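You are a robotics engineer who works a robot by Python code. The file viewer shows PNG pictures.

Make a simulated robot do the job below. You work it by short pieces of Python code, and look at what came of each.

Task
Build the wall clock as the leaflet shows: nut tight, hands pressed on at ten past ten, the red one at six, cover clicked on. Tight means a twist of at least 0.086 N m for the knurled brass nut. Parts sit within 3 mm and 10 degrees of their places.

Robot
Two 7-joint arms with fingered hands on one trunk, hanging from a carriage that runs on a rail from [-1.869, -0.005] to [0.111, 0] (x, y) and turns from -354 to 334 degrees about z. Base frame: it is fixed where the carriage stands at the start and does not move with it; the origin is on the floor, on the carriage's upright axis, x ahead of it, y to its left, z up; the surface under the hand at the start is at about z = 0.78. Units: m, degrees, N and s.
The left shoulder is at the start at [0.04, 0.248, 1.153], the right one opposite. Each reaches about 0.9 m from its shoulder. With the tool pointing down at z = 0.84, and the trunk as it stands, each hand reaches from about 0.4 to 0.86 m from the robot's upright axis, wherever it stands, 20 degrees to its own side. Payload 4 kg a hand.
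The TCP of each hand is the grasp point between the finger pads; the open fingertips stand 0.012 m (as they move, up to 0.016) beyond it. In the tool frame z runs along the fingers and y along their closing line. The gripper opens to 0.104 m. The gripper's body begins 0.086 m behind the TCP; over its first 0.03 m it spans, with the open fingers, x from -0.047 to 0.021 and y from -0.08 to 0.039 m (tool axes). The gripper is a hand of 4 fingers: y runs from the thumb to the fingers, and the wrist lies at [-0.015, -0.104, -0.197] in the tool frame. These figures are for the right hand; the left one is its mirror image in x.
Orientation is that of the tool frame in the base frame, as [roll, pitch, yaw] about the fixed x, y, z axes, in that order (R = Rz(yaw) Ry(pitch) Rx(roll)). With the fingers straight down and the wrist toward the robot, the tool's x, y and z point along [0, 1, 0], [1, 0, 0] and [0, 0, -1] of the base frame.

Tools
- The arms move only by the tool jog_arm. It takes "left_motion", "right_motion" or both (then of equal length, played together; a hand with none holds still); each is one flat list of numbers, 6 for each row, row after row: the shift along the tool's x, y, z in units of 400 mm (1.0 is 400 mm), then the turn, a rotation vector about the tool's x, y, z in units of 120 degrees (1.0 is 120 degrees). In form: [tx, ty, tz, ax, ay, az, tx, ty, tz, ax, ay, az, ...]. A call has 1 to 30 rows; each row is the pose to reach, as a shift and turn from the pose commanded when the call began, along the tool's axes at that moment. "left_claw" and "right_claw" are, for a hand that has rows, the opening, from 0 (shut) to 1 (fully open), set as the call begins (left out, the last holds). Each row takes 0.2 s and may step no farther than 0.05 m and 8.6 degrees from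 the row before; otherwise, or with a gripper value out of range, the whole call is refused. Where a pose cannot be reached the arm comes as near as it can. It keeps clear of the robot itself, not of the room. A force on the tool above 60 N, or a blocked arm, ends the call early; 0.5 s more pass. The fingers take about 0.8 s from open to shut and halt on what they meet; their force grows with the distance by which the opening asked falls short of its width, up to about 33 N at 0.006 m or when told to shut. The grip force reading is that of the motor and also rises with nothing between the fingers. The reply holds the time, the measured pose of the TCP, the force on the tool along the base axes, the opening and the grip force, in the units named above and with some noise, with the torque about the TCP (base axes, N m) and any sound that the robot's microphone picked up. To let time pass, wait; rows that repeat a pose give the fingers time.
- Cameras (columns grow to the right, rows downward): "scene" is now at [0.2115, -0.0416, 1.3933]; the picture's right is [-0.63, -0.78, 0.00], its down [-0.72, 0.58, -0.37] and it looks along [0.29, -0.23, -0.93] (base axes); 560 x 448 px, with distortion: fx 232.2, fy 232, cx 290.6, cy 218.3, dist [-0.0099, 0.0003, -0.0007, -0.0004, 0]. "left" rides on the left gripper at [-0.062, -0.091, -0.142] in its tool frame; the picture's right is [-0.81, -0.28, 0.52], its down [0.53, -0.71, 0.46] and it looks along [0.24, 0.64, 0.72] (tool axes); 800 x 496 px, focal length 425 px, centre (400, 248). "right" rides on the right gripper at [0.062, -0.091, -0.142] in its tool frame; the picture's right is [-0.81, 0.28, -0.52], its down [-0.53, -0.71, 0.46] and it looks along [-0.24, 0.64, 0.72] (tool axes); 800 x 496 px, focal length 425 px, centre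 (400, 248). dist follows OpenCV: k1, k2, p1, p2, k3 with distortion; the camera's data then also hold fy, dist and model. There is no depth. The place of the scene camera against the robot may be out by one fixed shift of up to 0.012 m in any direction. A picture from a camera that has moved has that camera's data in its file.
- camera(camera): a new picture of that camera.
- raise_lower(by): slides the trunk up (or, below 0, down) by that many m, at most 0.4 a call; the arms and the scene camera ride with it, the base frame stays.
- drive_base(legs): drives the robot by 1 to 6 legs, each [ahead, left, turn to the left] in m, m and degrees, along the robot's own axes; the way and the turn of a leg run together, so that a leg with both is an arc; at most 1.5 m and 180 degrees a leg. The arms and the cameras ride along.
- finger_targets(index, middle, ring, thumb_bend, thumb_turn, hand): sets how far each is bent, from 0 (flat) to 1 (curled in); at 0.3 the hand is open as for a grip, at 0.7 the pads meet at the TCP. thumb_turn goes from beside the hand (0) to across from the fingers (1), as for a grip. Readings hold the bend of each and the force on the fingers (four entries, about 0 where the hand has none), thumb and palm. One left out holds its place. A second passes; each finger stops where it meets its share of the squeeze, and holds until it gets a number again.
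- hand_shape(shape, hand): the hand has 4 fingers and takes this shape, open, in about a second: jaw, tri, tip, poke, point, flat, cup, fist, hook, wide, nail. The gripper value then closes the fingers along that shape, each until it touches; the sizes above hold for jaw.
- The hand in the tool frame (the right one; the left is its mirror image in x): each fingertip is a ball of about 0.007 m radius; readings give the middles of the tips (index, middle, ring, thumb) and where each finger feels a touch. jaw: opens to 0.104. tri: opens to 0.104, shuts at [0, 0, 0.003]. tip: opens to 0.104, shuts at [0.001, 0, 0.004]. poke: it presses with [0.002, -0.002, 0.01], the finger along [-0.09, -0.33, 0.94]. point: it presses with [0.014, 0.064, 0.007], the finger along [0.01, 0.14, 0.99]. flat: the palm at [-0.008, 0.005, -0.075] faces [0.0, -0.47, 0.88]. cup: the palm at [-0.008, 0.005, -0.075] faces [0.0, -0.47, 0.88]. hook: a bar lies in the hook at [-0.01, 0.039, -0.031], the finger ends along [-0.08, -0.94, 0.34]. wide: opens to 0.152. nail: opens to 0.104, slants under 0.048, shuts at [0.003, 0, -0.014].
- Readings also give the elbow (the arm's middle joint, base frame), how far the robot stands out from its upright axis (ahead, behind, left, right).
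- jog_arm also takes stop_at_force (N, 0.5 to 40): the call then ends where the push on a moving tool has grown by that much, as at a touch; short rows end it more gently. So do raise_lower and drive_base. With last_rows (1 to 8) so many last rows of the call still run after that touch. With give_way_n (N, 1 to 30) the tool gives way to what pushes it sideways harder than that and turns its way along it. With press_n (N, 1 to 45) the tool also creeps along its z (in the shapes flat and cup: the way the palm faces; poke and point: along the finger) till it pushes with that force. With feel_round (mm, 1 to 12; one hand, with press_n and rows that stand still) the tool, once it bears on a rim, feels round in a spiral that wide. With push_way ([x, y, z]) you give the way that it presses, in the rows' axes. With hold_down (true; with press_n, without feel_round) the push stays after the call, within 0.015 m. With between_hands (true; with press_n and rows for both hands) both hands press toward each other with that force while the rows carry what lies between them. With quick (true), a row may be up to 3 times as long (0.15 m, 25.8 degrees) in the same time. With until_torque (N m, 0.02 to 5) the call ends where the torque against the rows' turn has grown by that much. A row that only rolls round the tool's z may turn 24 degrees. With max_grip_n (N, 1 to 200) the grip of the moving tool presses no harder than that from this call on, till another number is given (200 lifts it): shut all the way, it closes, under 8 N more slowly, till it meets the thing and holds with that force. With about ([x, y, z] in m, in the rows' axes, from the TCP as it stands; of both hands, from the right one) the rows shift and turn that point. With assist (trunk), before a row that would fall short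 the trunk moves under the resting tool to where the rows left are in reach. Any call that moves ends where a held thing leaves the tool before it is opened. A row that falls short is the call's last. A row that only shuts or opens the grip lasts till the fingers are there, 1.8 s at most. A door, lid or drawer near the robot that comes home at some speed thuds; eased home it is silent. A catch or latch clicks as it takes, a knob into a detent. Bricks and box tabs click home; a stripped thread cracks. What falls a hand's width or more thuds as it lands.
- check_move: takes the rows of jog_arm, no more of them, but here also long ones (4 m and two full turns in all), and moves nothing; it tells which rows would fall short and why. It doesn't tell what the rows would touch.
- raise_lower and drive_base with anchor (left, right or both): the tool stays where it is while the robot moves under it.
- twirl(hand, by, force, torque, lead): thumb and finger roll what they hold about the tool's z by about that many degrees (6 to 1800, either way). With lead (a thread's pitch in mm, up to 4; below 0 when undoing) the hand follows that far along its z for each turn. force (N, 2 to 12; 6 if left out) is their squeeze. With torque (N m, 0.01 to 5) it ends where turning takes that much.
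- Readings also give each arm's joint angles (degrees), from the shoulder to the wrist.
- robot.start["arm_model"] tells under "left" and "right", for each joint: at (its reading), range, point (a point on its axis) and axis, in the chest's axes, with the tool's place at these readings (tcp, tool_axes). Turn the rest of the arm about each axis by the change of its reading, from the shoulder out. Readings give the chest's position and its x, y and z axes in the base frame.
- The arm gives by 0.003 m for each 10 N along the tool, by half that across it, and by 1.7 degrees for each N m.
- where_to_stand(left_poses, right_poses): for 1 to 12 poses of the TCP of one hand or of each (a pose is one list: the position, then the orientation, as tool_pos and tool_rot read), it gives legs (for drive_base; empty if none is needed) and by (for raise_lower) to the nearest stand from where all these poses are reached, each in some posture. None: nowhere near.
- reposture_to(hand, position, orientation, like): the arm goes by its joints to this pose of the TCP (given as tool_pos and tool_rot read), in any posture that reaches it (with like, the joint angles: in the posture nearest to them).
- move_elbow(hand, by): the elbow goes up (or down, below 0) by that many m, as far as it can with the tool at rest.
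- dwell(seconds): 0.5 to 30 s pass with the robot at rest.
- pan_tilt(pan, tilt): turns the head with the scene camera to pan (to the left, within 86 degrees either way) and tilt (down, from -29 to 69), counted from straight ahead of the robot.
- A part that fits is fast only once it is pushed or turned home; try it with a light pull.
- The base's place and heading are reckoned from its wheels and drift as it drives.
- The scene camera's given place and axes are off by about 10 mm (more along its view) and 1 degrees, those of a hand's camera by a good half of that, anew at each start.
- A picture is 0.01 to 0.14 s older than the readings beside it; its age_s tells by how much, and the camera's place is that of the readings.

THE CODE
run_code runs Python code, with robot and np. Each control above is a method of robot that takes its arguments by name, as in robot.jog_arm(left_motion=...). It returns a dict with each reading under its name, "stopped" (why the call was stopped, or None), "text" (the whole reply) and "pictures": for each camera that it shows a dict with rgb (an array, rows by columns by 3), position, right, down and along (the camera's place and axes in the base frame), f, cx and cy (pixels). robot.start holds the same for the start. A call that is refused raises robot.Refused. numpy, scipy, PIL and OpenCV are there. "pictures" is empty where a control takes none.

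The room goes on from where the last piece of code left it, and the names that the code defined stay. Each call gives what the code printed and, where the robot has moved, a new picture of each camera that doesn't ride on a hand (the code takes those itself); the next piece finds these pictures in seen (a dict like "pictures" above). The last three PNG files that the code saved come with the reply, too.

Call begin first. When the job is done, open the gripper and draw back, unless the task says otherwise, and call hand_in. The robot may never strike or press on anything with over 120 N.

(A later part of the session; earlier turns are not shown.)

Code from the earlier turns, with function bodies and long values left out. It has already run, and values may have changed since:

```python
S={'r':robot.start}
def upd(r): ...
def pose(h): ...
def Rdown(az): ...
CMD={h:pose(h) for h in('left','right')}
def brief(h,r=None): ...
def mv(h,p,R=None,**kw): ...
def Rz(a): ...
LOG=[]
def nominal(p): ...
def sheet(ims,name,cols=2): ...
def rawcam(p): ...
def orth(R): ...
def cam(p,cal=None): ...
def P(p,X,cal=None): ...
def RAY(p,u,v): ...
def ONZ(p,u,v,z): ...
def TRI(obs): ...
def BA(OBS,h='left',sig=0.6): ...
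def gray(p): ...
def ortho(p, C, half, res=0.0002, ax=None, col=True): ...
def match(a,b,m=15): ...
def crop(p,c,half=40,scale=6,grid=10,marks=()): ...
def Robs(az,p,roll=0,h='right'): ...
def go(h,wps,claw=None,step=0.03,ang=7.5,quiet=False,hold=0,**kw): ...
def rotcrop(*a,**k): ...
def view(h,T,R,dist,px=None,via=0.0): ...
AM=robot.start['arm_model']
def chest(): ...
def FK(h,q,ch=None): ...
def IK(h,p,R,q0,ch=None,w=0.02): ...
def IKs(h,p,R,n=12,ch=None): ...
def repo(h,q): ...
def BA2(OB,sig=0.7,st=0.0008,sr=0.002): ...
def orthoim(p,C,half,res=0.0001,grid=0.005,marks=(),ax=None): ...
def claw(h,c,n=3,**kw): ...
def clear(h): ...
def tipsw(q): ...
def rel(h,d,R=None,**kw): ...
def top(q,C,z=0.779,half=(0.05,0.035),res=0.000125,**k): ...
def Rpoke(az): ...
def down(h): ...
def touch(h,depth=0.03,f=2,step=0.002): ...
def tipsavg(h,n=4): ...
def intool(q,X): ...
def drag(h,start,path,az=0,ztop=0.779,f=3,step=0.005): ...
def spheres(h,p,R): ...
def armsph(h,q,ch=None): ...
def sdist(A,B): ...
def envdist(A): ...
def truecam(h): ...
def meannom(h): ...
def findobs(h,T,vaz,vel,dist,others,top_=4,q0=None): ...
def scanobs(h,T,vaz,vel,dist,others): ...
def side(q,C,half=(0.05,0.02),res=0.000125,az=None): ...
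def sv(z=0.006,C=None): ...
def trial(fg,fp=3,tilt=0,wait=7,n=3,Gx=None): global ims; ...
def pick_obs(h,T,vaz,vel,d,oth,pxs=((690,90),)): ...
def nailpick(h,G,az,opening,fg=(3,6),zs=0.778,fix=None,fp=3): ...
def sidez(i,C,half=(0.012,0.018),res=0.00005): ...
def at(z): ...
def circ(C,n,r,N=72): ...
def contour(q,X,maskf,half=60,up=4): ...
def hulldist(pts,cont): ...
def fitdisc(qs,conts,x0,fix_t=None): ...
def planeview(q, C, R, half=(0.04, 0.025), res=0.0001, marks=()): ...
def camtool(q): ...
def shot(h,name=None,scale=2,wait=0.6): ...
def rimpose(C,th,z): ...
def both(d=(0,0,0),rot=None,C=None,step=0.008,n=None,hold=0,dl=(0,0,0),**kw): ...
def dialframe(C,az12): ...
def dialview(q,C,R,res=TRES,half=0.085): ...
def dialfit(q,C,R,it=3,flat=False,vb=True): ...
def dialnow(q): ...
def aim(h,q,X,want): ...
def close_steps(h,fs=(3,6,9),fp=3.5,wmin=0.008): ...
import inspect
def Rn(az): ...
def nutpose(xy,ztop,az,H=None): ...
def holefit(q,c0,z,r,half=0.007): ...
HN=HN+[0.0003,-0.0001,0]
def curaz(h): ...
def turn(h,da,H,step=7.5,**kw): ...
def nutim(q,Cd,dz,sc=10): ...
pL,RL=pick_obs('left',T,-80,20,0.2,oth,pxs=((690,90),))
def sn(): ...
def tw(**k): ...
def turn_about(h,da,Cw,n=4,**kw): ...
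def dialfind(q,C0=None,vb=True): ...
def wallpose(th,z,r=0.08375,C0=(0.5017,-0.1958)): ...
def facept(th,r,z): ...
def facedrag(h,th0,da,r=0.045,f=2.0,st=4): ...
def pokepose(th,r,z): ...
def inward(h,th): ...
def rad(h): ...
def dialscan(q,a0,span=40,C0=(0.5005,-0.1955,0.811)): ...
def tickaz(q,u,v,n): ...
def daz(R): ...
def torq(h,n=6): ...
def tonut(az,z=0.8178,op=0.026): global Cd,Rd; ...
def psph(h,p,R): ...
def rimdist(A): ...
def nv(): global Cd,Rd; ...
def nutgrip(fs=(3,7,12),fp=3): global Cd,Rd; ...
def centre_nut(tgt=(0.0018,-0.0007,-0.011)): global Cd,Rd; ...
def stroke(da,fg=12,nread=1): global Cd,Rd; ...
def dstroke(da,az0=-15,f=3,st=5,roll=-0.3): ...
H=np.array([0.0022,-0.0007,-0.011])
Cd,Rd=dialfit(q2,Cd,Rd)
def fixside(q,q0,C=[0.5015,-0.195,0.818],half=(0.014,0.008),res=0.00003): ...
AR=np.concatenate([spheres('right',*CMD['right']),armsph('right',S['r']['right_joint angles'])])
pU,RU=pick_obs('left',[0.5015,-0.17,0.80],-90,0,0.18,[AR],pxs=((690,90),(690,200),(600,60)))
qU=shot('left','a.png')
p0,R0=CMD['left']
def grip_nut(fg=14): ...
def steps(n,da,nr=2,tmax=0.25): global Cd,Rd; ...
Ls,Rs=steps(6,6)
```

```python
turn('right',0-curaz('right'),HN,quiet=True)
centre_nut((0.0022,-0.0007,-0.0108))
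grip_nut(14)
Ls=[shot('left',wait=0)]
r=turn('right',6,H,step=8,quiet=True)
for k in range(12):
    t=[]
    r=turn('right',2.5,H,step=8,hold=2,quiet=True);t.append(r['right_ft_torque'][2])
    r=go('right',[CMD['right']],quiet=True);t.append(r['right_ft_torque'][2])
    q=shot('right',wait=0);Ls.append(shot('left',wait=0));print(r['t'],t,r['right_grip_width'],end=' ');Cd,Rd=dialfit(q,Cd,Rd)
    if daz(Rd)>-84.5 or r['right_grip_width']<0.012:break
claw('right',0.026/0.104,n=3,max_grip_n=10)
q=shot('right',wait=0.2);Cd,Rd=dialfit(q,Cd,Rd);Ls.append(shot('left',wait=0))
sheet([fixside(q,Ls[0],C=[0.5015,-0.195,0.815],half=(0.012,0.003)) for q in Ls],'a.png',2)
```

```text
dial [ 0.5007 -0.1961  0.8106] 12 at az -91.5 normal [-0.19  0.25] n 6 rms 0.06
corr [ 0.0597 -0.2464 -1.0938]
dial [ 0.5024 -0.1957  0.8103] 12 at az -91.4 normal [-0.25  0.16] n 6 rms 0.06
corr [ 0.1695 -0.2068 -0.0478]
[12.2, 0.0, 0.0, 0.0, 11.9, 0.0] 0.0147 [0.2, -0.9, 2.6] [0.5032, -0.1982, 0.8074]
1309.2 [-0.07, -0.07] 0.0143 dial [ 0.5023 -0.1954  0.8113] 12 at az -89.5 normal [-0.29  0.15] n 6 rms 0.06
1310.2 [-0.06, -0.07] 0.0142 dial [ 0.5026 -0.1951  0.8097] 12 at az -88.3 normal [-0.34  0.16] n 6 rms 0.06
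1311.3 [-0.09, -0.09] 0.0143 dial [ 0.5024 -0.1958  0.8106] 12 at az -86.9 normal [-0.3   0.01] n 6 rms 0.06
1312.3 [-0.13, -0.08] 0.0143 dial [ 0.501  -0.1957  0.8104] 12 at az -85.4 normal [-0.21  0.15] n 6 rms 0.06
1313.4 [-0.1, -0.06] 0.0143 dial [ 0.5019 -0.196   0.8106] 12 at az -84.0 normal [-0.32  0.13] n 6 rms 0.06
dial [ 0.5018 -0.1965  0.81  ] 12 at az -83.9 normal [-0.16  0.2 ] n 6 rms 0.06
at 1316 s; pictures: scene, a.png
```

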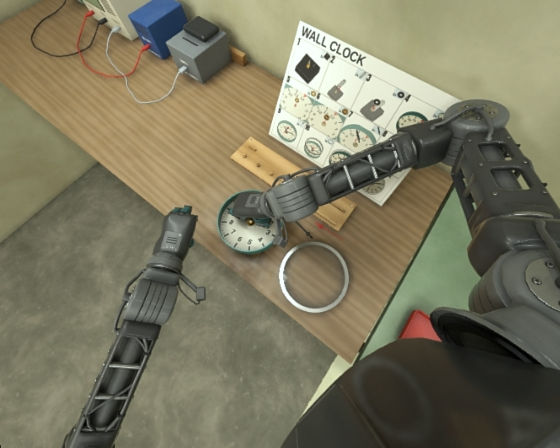

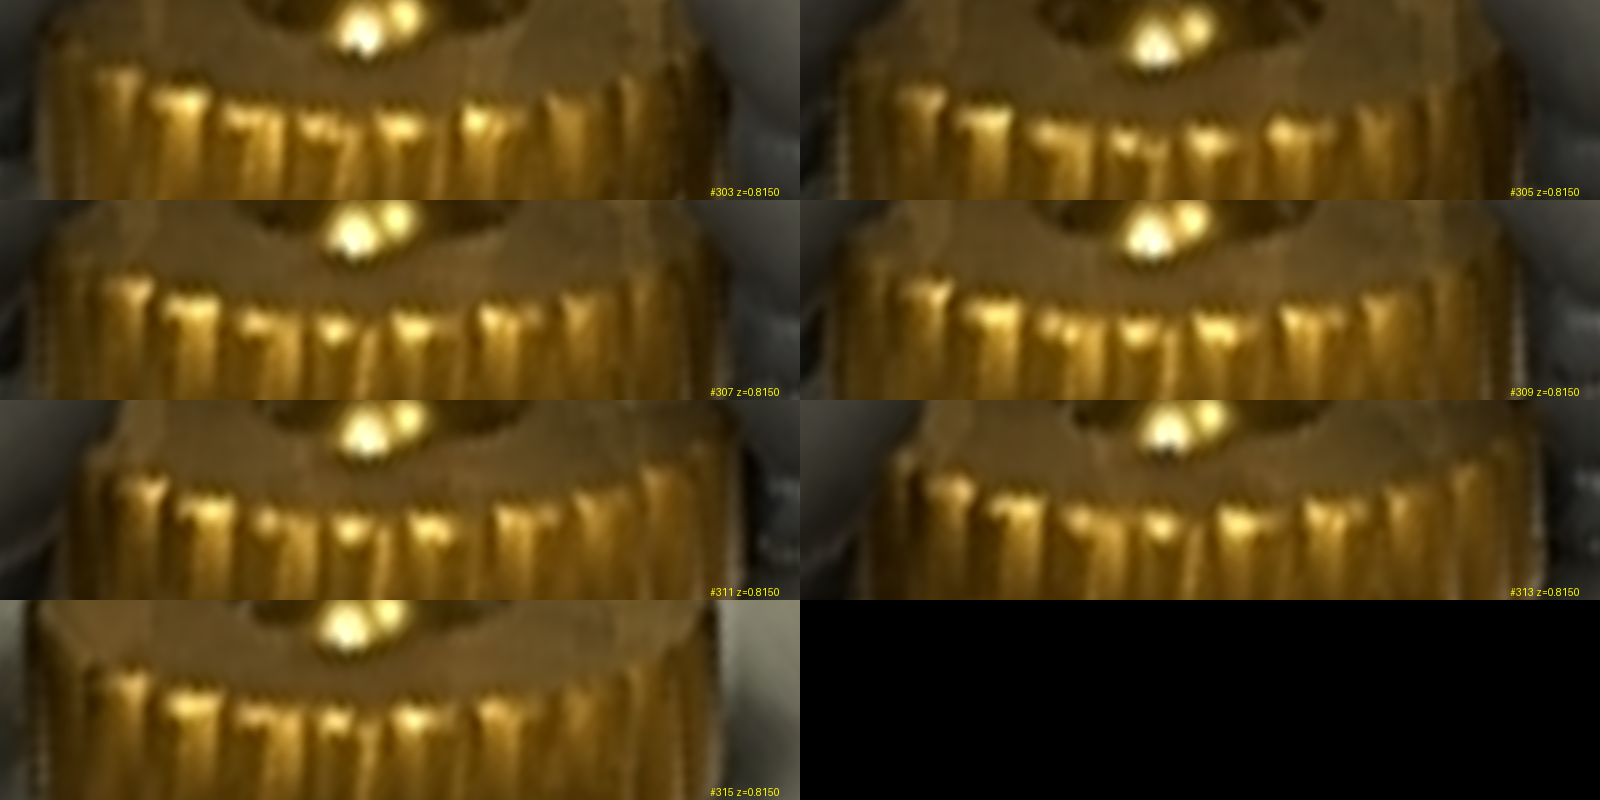

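```python
turn('right',35-curaz('right'),HN,quiet=True)
centre_nut((0.0020,-0.0007,-0.0108))
grip_nut(16)
Ls,Rs=steps(5,-8,nr=1,tmax=0.165)
```

```text
dial [ 0.4998 -0.1962  0.8109] 12 at az -83.9 normal [-0.13  0.25] n 5 rms 0.03
corr [0.3939 1.1022 0.3207]
dial [ 0.5022 -0.1957  0.8117] 12 at az -83.8 normal [-0.26  0.2 ] n 5 rms 0.03
corr [ 0.4006 -0.3129  0.4125]
[6.3, 0.1, 0.1, 0.0, 6.3, 0.0] 0.0145 [0.0, -0.4, 2.2] [0.5048, -0.1957, 0.809]
1322.9 [0.03, 0.05] 10.5 10.7 0.0137 [1.0, -2.0, 2.7]
1323.8 [0.05, 0.01] 14.9 16.2 0.0139 [0.4, -0.4, 4.5]
1324.8 [0.12, 0.08] 14.9 17.7 0.0139 [-1.4, -1.3, 3.1]
1325.8 [0.12, 0.11] 15.0 17.2 0.0132 [-1.3, -2.9, 3.7]
1326.7 [0.14, 0.12] 14.7 17.0 0.0132 [-1.4, -2.7, 2.3]
dial [ 0.5013 -0.1969  0.8101] 12 at az -84.5 normal [-0.41  0.23] n 6 rms 0.08
dial [ 0.5016 -0.1963  0.8115] 12 at az -85.1 normal [-0.32  0.1 ] n 6 rms 0.07
dial [ 0.5019 -0.196   0.8105] 12 at az -87.0 normal [-0.29  0.09] n 6 rms 0.07
dial [ 0.5019 -0.1964  0.8107] 12 at az -88.6 normal [-0.26  0.13] n 6 rms 0.06
dial [ 0.5023 -0.1951  0.8102] 12 at az -90.6 normal [-0.3   0.17] n 6 rms 0.06
dial [ 0.5019 -0.1961  0.809 ] 12 at az -92.1 normal [-0.32  0.21] n 6 rms 0.06
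dial [ 0.5019 -0.1962  0.809 ] 12 at az -92.8 normal [-0.29  0.22] n 6 rms 0.07
at 1329 s; pictures: scene, a.png
```

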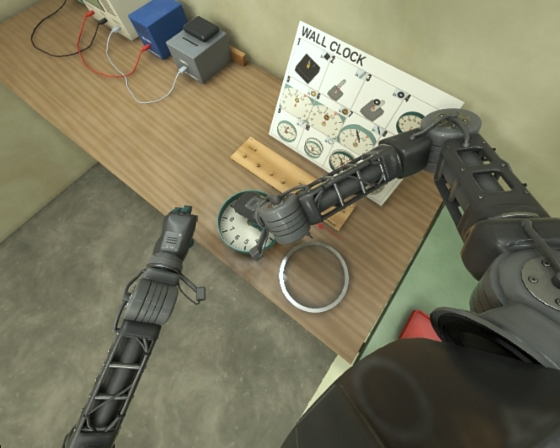

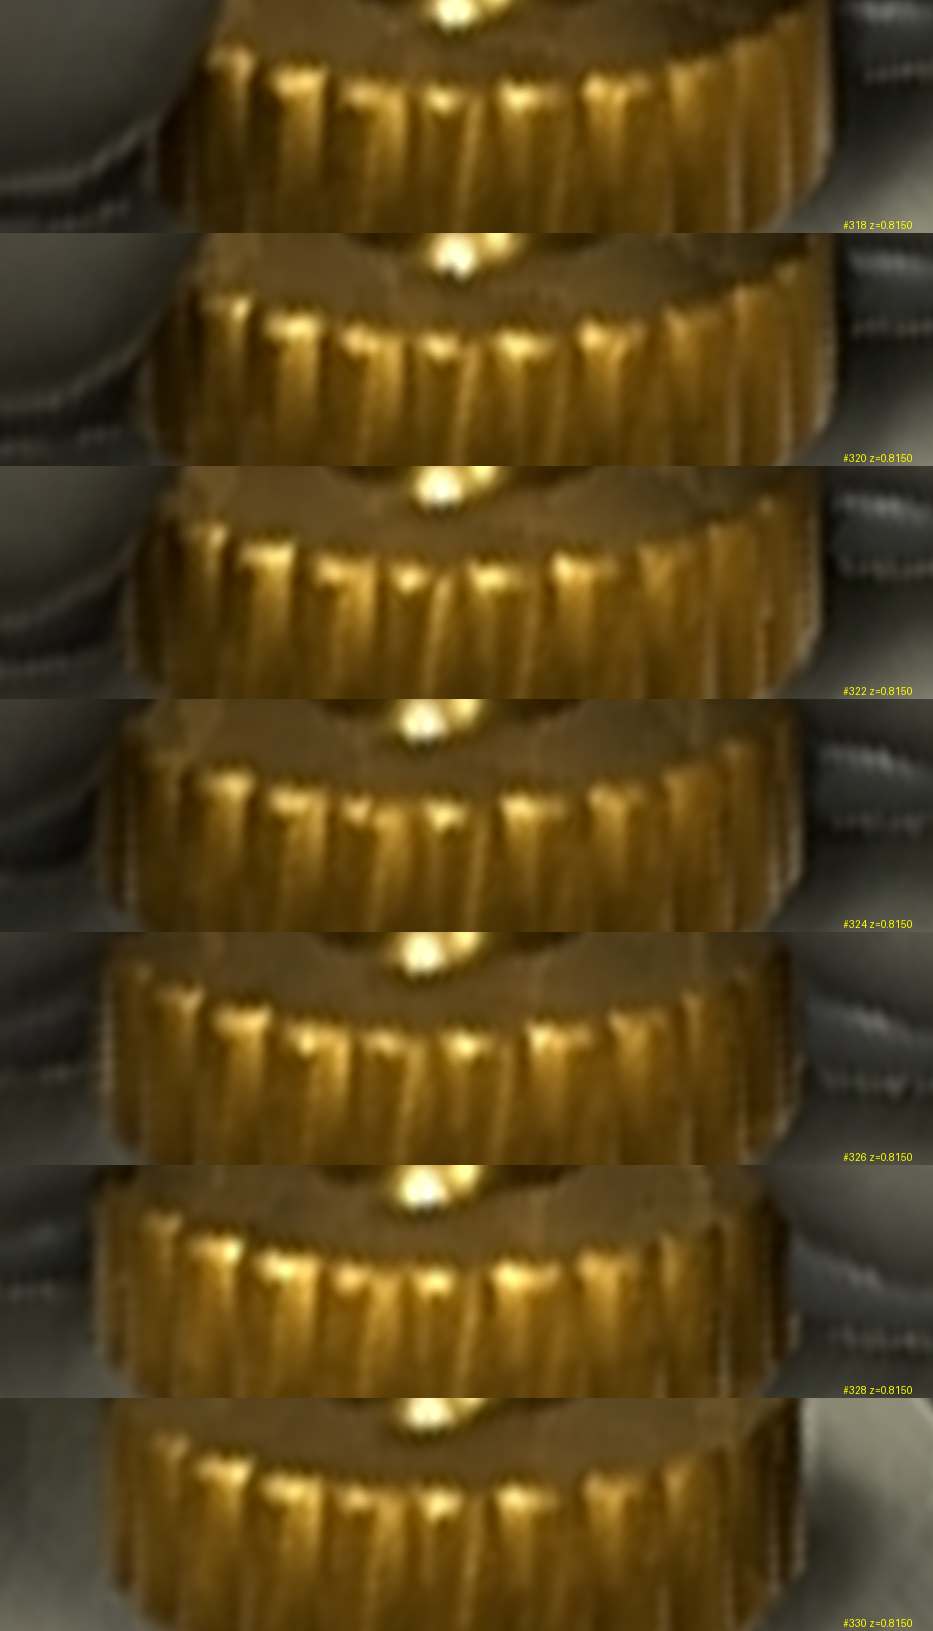

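```python
def lead_dial(target=-85.0):
    global Cd,Rd
    turn('right',0-curaz('right'),HN,quiet=True)
    centre_nut((0.0022,-0.0007,-0.0108))
    grip_nut(14)
    r=turn('right',6,H,step=8,quiet=True)
    for k in range(12):
        r=turn('right',2.2,H,step=8,hold=2,quiet=True)
        q=shot('right',wait=0);print(r['t'],r['right_ft_torque'][2],r['right_grip_width'],end=' ');Cd,Rd=dialfit(q,Cd,Rd)
        if daz(Rd)>target or r['right_grip_width']<0.012:break
    claw('right',0.026/0.104,n=3,max_grip_n=10)
    q=shot('right',wait=0.2);Cd,Rd=dialfit(q,Cd,Rd)
lead_dial(-85.5)
turn('right',40-curaz('right'),HN,quiet=True)
centre_nut((0.0018,-0.0007,-0.0112))
grip_nut(20)
p,R=CMD['right'];Cn=p+R@H
w=[(Cn-Rz(a)@R@H,Rz(a)@R) for a in (-6,-16,-28,-40,-50)]
r=go('right',w,ang=13,quick=True,until_torque=0.21);t=[r['right_ft_torque'][2]];print(r['right_finger forces'])
q1=shot('right',wait=0)
r=go('right',[CMD['right']],quiet=True);t.append(r['right_ft_torque'][2]);print(t)
claw('right',0.026/0.104,n=3,max_grip_n=10)
q=shot('right',wait=0.2);Cd,Rd=dialfit(q,Cd,Rd)
crop(q1,(400,318),(40,40),8).save('a.png')
```

```text
dial [ 0.5016 -0.1969  0.8095] 12 at az -92.8 normal [-0.25  0.29] n 6 rms 0.06
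corr [-1.1345 -0.2776  0.204 ]
dial [ 0.5014 -0.1955  0.81  ] 12 at az -92.8 normal [-0.24  0.23] n 6 rms 0.07
corr [-0.2981  0.3642  0.2828]
[12.8, 0.0, 0.0, 0.0, 14.3, 0.0] 0.0146 [-0.4, -0.9, 2.8] [0.5029, -0.1972, 0.8081]
1335.4 -0.06 0.0144 dial [ 0.5012 -0.1951  0.8113] 12 at az -91.0 normal [-0.36  0.22] n 6 rms 0.06
1336.1 -0.07 0.0144 dial [ 0.5025 -0.1948  0.8108] 12 at az -90.3 normal [-0.27  0.12] n 6 rms 0.06
1336.8 -0.06 0.0139 dial [ 0.5008 -0.1956  0.8106] 12 at az -89.1 normal [-0.36  0.21] n 6 rms 0.06
1337.6 -0.1 0.0146 dial [ 0.5003 -0.1955  0.8097] 12 at az -87.8 normal [-0.26  0.22] n 6 rms 0.06
1338.3 -0.15 0.0141 dial [ 0.5018 -0.1951  0.8105] 12 at az -87.0 normal [-0.26  0.14] n 6 rms 0.06
1339.0 -0.09 0.0141 dial [ 0.5025 -0.1962  0.8107] 12 at az -86.1 normal [-0.27  0.17] n 6 rms 0.06
1339.7 -0.07 0.0141 dial [ 0.5005 -0.1955  0.8103] 12 at az -85.1 normal [-0.22  0.04] n 6 rms 0.06
dial [ 0.5007 -0.1947  0.8101] 12 at az -84.7 normal [-0.24  0.12] n 6 rms 0.06
dial [ 0.5011 -0.1946  0.8104] 12 at az -84.7 normal [-0.17  0.21] n 6 rms 0.04
corr [-0.6033  0.776  -1.1029]
dial [ 0.5025 -0.1955  0.8108] 12 at az -84.4 normal [-0.34  0.11] n 6 rms 0.03
corr [1.8543 0.6738 0.6919]
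[18.8, 0.0, 0.0, 0.0, 19.9, 0.0] 0.0128 [0.4, -2.2, 1.8] [0.5054, -0.1967, 0.8073]
right t 1351.0 pos [0.5032, -0.1978, 0.8069] rot [178.3, 0.0, 80.3] F [-2.2, -2.0, 3.5] T [0.01, -0.01, 0.07] w 0.0125 ff 20.1 stopped: None
[17.8, 0.0, 0.0, 0.1, 19.4, 0.0]
[0.07, 0.04]
dial [ 0.5013 -0.1954  0.8098] 12 at az -87.7 normal [-0.38  0.1 ] n 6 rms 0.07
at 1354 s; pictures: scene, a.png
```

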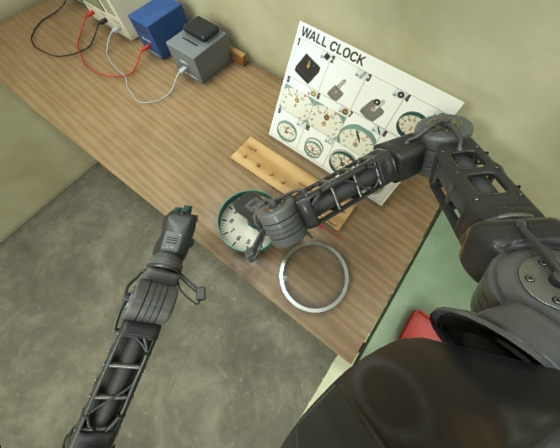

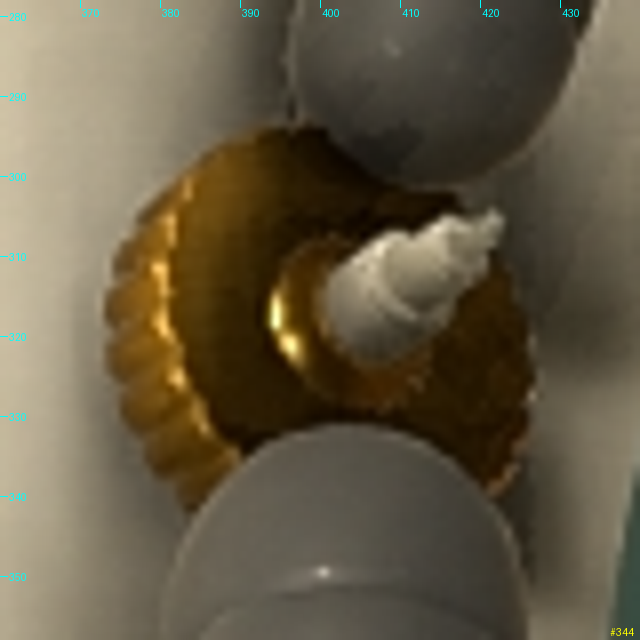

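```python
turn('right',28-curaz('right'),HN,quiet=True)
centre_nut((0.0020,-0.0007,-0.0110))
grip_nut(20)
Ls,Rs=steps(4,-7,nr=1,tmax=0.16)
```

```text
dial [ 0.5    -0.1958  0.8097] 12 at az -87.9 normal [-0.28  0.27] n 5 rms 0.03
corr [-1.2447 -0.8208  0.3462]
dial [ 0.5022 -0.196   0.8103] 12 at az -87.9 normal [-0.29  0.31] n 5 rms 0.03
corr [-0.4341 -0.0723  0.3668]
[18.3, 0.0, 0.1, 0.0, 18.7, 0.0] 0.0137 [0.2, -0.3, 1.4] [0.5047, -0.1961, 0.8071]
1360.9 [0.08, 0.07] 18.2 19.3 0.0136 [0.4, 0.6, 1.3]
1361.7 [0.15, 0.12] 18.6 18.2 0.0132 [1.4, 2.0, 0.6]
1362.5 [0.15, 0.2] 18.8 18.7 0.0132 [1.4, 1.4, 0.1]
dial [ 0.5014 -0.1958  0.8112] 12 at az -87.8 normal [-0.31  0.09] n 6 rms 0.07
dial [ 0.5012 -0.1959  0.8109] 12 at az -88.4 normal [-0.27  0.16] n 6 rms 0.07
dial [ 0.5012 -0.196   0.811 ] 12 at az -89.2 normal [-0.25  0.15] n 6 rms 0.06
dial [ 0.5027 -0.1956  0.8108] 12 at az -90.5 normal [-0.39  0.09] n 6 rms 0.06
dial [ 0.502  -0.1956  0.8105] 12 at az -90.9 normal [-0.22  0.19] n 6 rms 0.06
at 1364 s; pictures: scene, a.png
```

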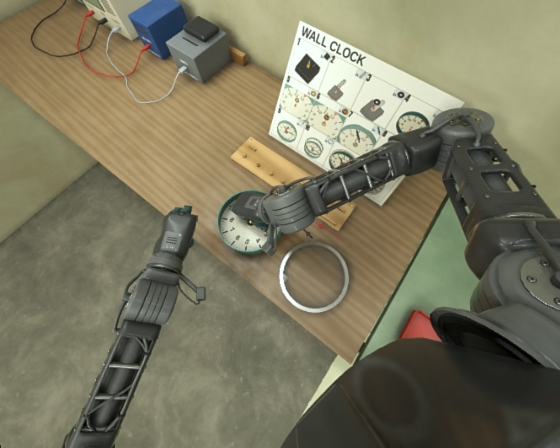

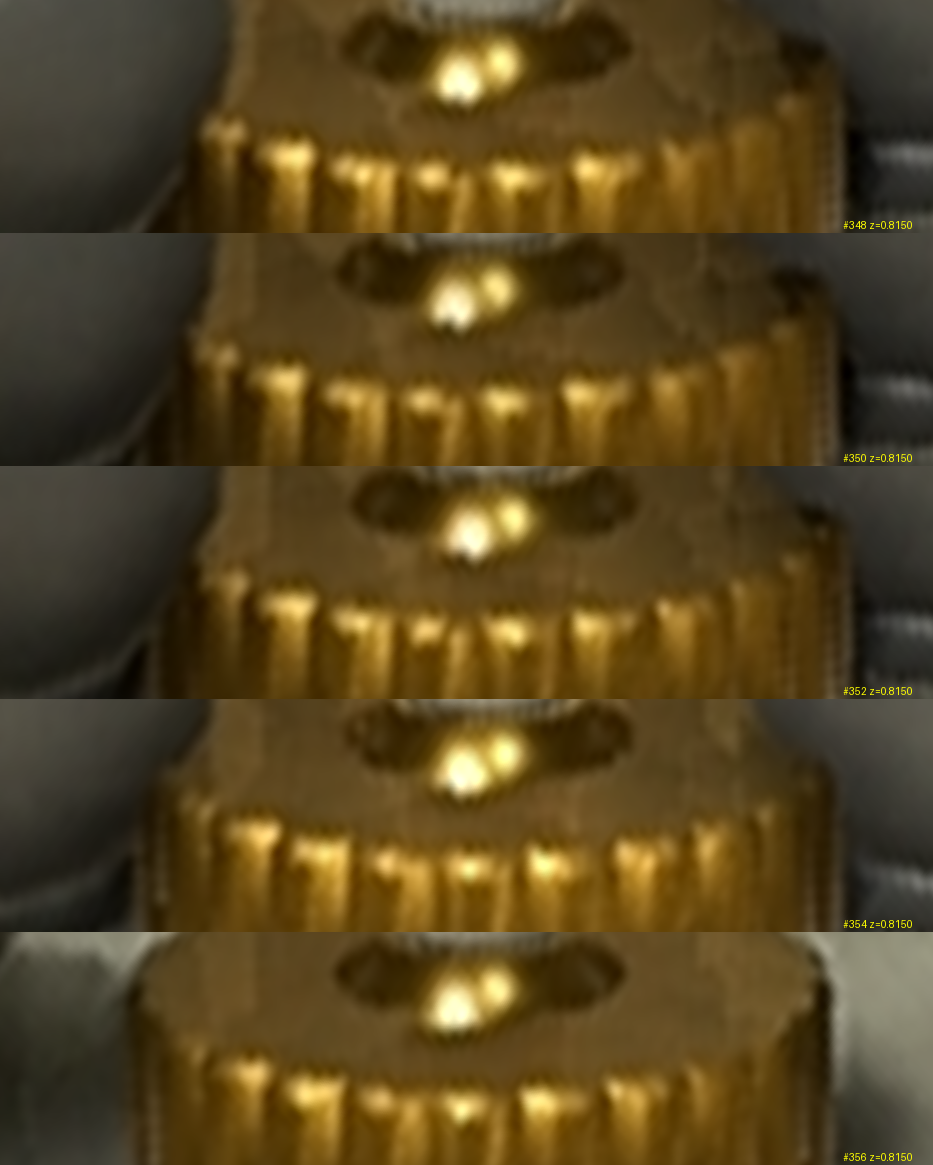

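```python
rel('right',[0,0,0.06],step=0.015,quiet=True)
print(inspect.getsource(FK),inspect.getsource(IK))
print(S['r']['chest position'],S['r']['chest axes'],S['r']['robot x, y, heading'])
qr=shot('right','a.png');Cd,Rd=dialfit(qr,Cd,Rd)
```

```text
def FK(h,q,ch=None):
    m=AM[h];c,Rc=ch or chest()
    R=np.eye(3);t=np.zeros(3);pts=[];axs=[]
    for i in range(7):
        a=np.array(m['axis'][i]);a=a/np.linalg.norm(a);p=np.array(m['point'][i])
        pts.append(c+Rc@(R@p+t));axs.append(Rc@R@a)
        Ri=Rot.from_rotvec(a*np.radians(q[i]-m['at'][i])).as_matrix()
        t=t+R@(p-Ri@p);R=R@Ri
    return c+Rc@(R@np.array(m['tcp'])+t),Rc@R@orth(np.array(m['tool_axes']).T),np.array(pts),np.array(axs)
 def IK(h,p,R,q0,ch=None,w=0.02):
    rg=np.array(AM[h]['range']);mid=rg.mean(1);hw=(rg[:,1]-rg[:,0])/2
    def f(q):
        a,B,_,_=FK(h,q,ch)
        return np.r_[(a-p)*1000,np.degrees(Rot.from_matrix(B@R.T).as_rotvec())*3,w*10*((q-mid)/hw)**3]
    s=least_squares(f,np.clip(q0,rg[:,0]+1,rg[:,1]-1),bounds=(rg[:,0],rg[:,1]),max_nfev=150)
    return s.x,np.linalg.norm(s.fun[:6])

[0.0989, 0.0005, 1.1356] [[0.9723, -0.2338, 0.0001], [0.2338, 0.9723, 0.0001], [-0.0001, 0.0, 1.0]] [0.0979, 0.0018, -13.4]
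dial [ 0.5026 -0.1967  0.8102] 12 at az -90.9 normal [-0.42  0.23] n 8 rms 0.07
at 1366 s; pictures: scene, a.png
```

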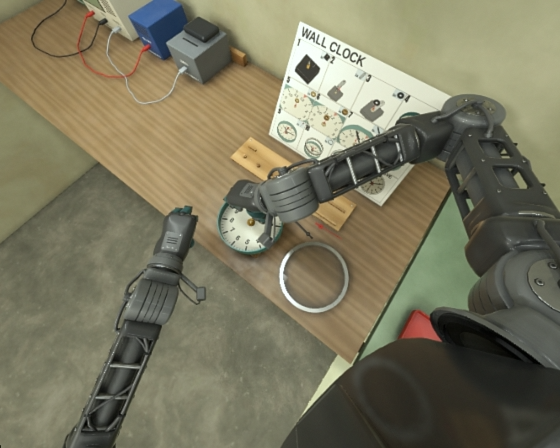

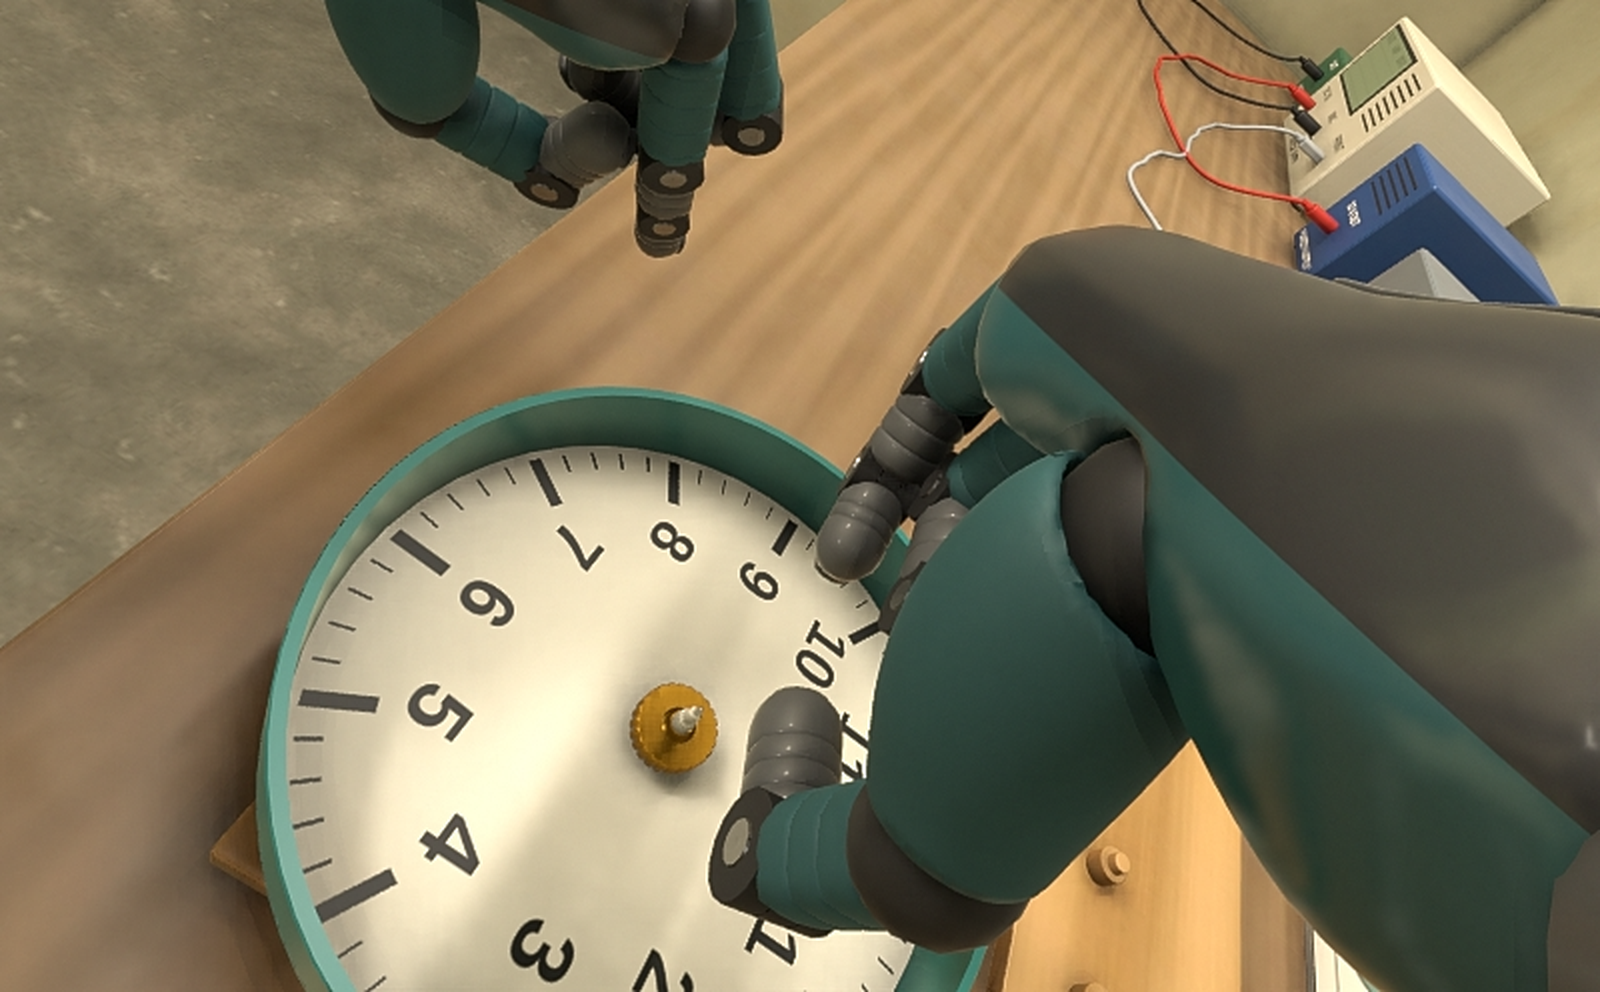

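```python
c0,Rc0=chest();qR=np.array(S['r']['right_joint angles']);qL=np.array(S['r']['left_joint angles'])
tests=[('hour',[0.44,-0.3135,0.78],-25),('min',[0.363,-0.271,0.775],-10),('red',[0.36,-0.27,0.775],0),('shaft',[0.502,-0.196,0.82],-35),('shaft',[0.502,-0.196,0.82],30),('open',[0.65,-0.23,0.775],-80),('open',[0.65,-0.23,0.775],100),('open',[0.65,-0.23,0.775],20)]
for bx in (0.0,-0.04):
    ch=(c0+[bx-0.098,0,0],Rc0);print('base',bx)
    for n,p,az in tests:
        q,e=IK('right',np.array(p),Rdown(az),qR,ch=ch,w=0.3);print(' ',n,az,q.round(0),round(e,1))
    q,e=IK('left',pL,RL,qL,ch=ch,w=0.3);print('  left obs',q.round(0),round(e,1))
print(AM['right']['range'])
```

```text
base 0.0
  hour -25 [ 52.  55. -75. 120.  27. -78.  80.] 0.0
  min -10 [ 37.  61. -67. 134.  21. -74.  70.] 0.0
  red 0 [ 33.  63. -63. 134.  25. -66.  59.] 0.0
  shaft -35 [ 80.  30. -98. 107.  42. -88. 104.] 0.0
  shaft 30 [ 57.  42. -69. 107.  55. -59.  18.] 0.0
  open -80 [ 73.  -7. -85.  32.  40. -91. 109.] 0.1
  open 100 [  74.   -2.  -63.   11.   96.  -81. -107.] 27.9
  open 20 [ 60.  22. -66.  67.  56. -53.   7.] 0.0
  left obs [ 34.  34. -49. 100.  38. -25.  -6.] 0.0
base -0.04
  hour -25 [ 56.  50. -75. 112.  29. -76.  77.] 0.0
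  min -10 [ 43.  56. -70. 127.  25. -73.  69.] 0.0
  red 0 [ 40.  59. -65. 127.  28. -66.  57.] 0.0
  shaft -35 [ 79.  26. -95.  98.  42. -86.  98.] 0.0
  shaft 30 [ 59.  37. -68.  98.  58. -58.  14.] 0.0
  open -80 [ 74. -17. -76.  11.  31. -79. 102.] 16.7
  open 100 [  75.   -2.  -66.   11.   98.  -75. -108.] 51.8
  open 20 [ 65.  14. -67.  51.  62. -49.  -1.] 0.0
  left obs [ 40.  33. -51.  92.  49. -22. -15.] 0.0
[[-66.0, 170.0], [-23.0, 147.0], [-147.0, 147.0], [2.0, 144.0], [-164.0, 164.0], [-115.0, 115.0], [-172.0, 172.0]]
at 1366 s; pictures: none, as the robot has not moved
```

```python
def drive_x(x,anchor='both'):
    bx,by,hd=S['r']['robot x, y, heading'];dx=x-bx;a=np.radians(hd)
    k=dict(anchor=anchor) if anchor else {}
    r=upd(robot.drive_base(legs=[[dx*np.cos(a),-dx*np.sin(a),0]],**k))
    for h in('left','right'):CMD[h]=pose(h)
    print(r['robot x, y, heading'],r['stopped']);brief('left');brief('right')
rel('left',[0.02,0.02,0.02],quiet=True)
drive_x(-0.015)
qr=shot('right');Cd,Rd=dialfit(qr,Cd,Rd)
mv('right',[0.46,-0.335,0.855],Rdown(-20),step=0.02);clear('right')
qa=shot('right','a.png')
mv('right',[0.42,-0.335,0.835],Rdown(-10),step=0.02);clear('right')
qb=shot('right','b.png')
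```

```text
[-0.0134, 0.0019, -13.3] None
left t 1370.8 pos [0.6332, -0.0889, 0.8625] rot [143.8, -14.5, 30.4] F [-0.1, 0.1, -0.1] T [-0.05, 0.0, -0.02] w 0.0003 ff 0.1 stopped: None
right t 1370.8 pos [0.5033, -0.1974, 0.8666] rot [178.2, -0.1, 97.2] F [0.5, 0.2, -0.7] T [0.01, 0.0, 0.04] w 0.0272 ff 0.0 stopped: None
dial [ 0.5025 -0.1969  0.8102] 12 at az -90.9 normal [-0.42  0.24] n 8 rms 0.07
right t 1373.6 pos [0.4608, -0.3326, 0.8539] rot [179.7, -0.1, 70.1] F [0.7, 0.2, 0.5] T [0.03, 0.0, 0.02] w 0.0272 ff 0.0 stopped: None
right q [66.8, 57.1, -77.2, 117.7, 41.2, -75.1, 70.4] elbow [ 0.09  -0.545  1.061] leaflet dist 0.174 min z 1.051
right t 1375.3 pos [0.4193, -0.3337, 0.8351] rot [179.7, 0.0, 79.7] F [0.0, 0.1, 0.0] T [-0.02, -0.01, -0.01] w 0.0272 ff 0.0 stopped: None
right q [63.2, 65.0, -78.3, 124.7, 40.5, -66.7, 64.2] elbow [ 0.046 -0.561  1.065] leaflet dist 0.185 min z 1.031
at 1376 s; pictures: scene, a.png, b.png
```

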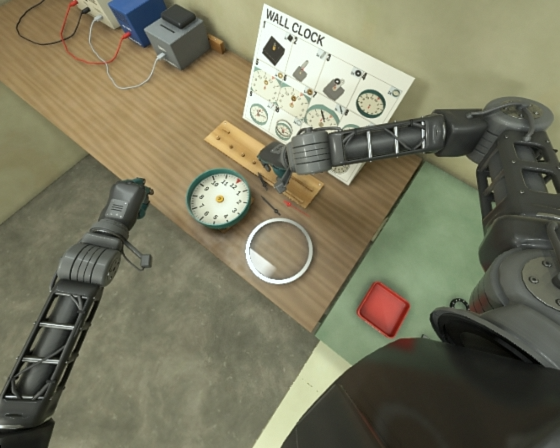

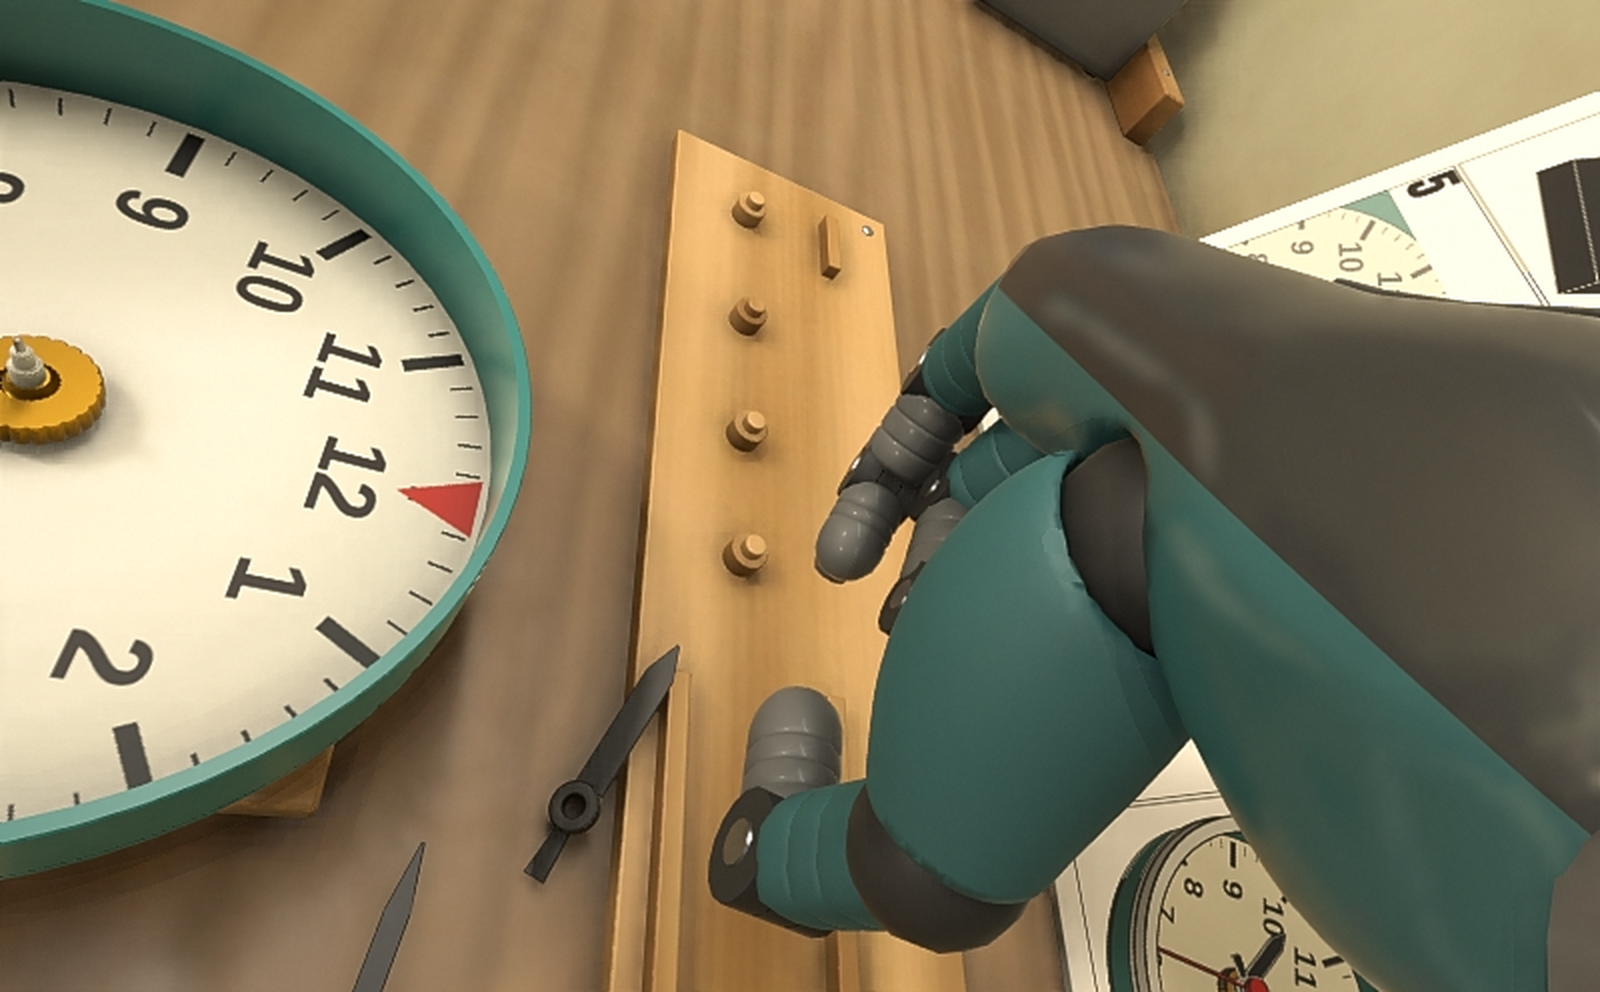

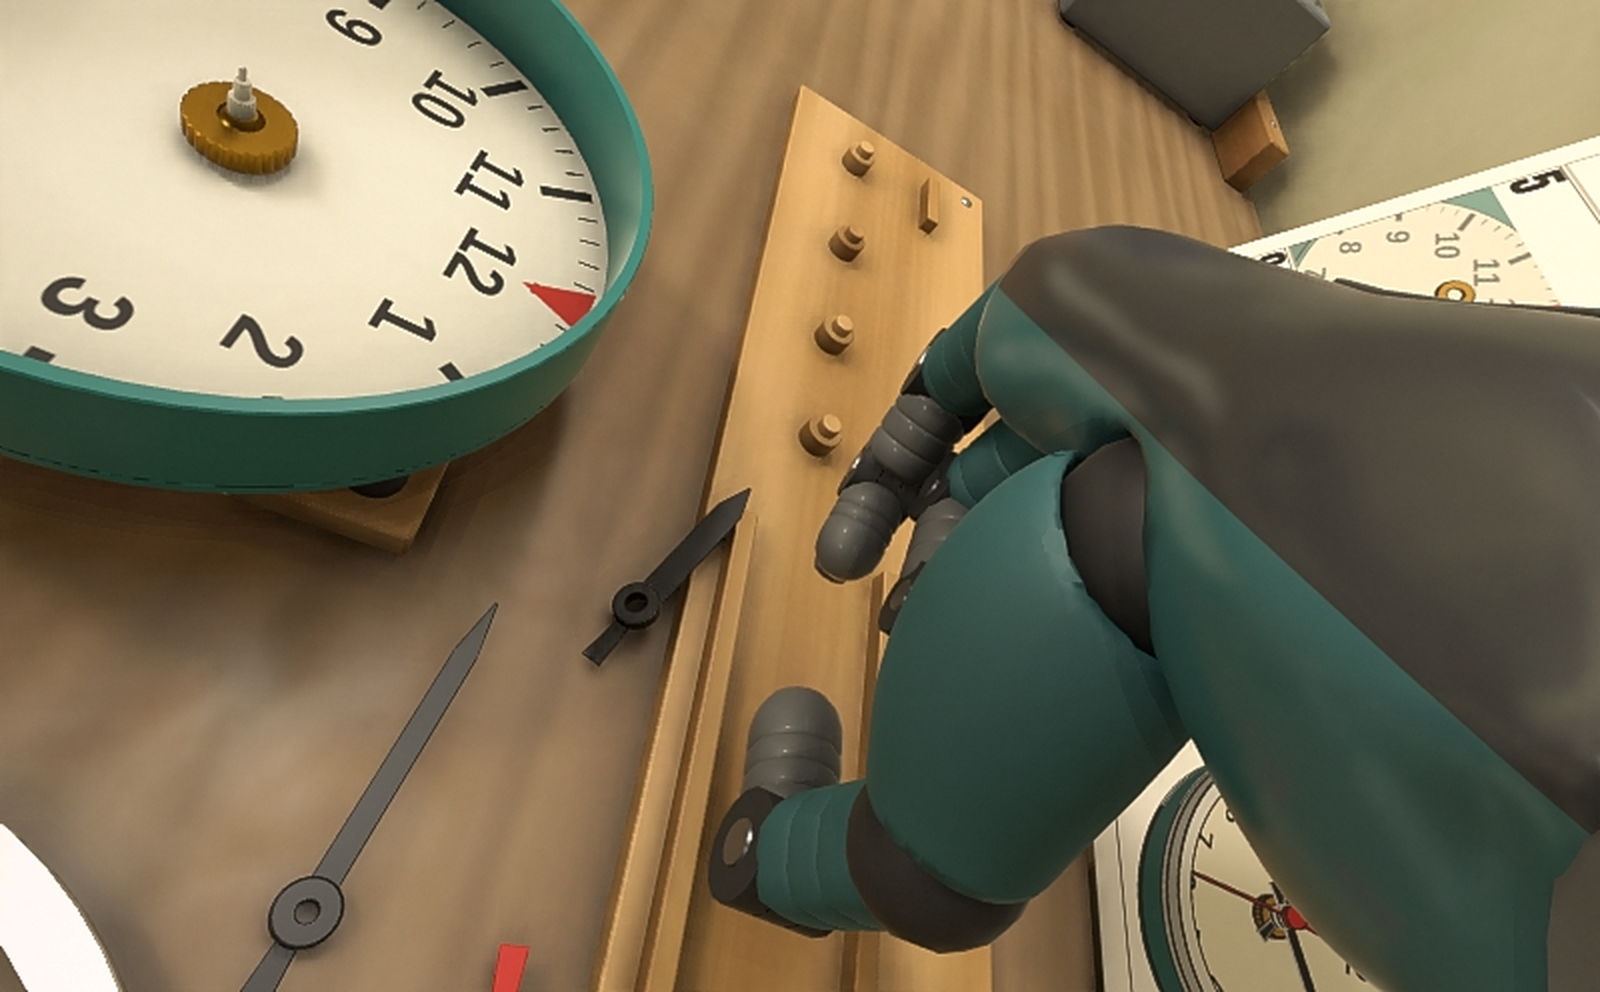

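```python
sheet([crop(qa,(300,383),(55,70),5),crop(qb,(330,290),(55,70),5),crop(LOG[175],(240,345),(75,70),5).resize((750,700)).crop((0,0,750,700))][:2],'a.png',2)
crop(LOG[175],(240,345),(75,70),6).save('b.png')
# pictures that see the leaflet's panels 7,8,9
def lp(x,s): return np.array([x,-0.47-0.18*s,0.78+0.24*s])
for name,X in (('7',lp(0.41,0.45)),('8',lp(0.31,0.45)),('9',lp(0.62,0.17))):
    c=[]
    for q in LOG:
        if 'h' not in q: continue
        cc,_=cam(q);v=X-cc;uv=P(q,X)
        if v@np.array(q['along'])>0 and 60<uv[0]<740 and 50<uv[1]<440 and ((q['h']=='right' and (uv[0]<380 or uv[1]<90)) or (q['h']=='left' and (uv[0]>420 or uv[1]<90))): c.append((round(np.linalg.norm(v),3),q['i'],q['h']))
    print(name,sorted(c)[:8])
```

```text
7 [(np.float64(0.481), 17, 'right'), (np.float64(0.566), 130, 'left')]
8 [(np.float64(0.439), 17, 'right')]
9 [(np.float64(0.389), 1, 'left'), (np.float64(0.43), 3, 'left'), (np.float64(0.442), 35, 'left'), (np.float64(0.445), 182, 'right'), (np.float64(0.477), 73, 'left'), (np.float64(0.483), 90, 'left'), (np.float64(0.483), 93, 'left'), (np.float64(0.483), 94, 'left')]
at 1376 s; pictures: a.png, b.png
```

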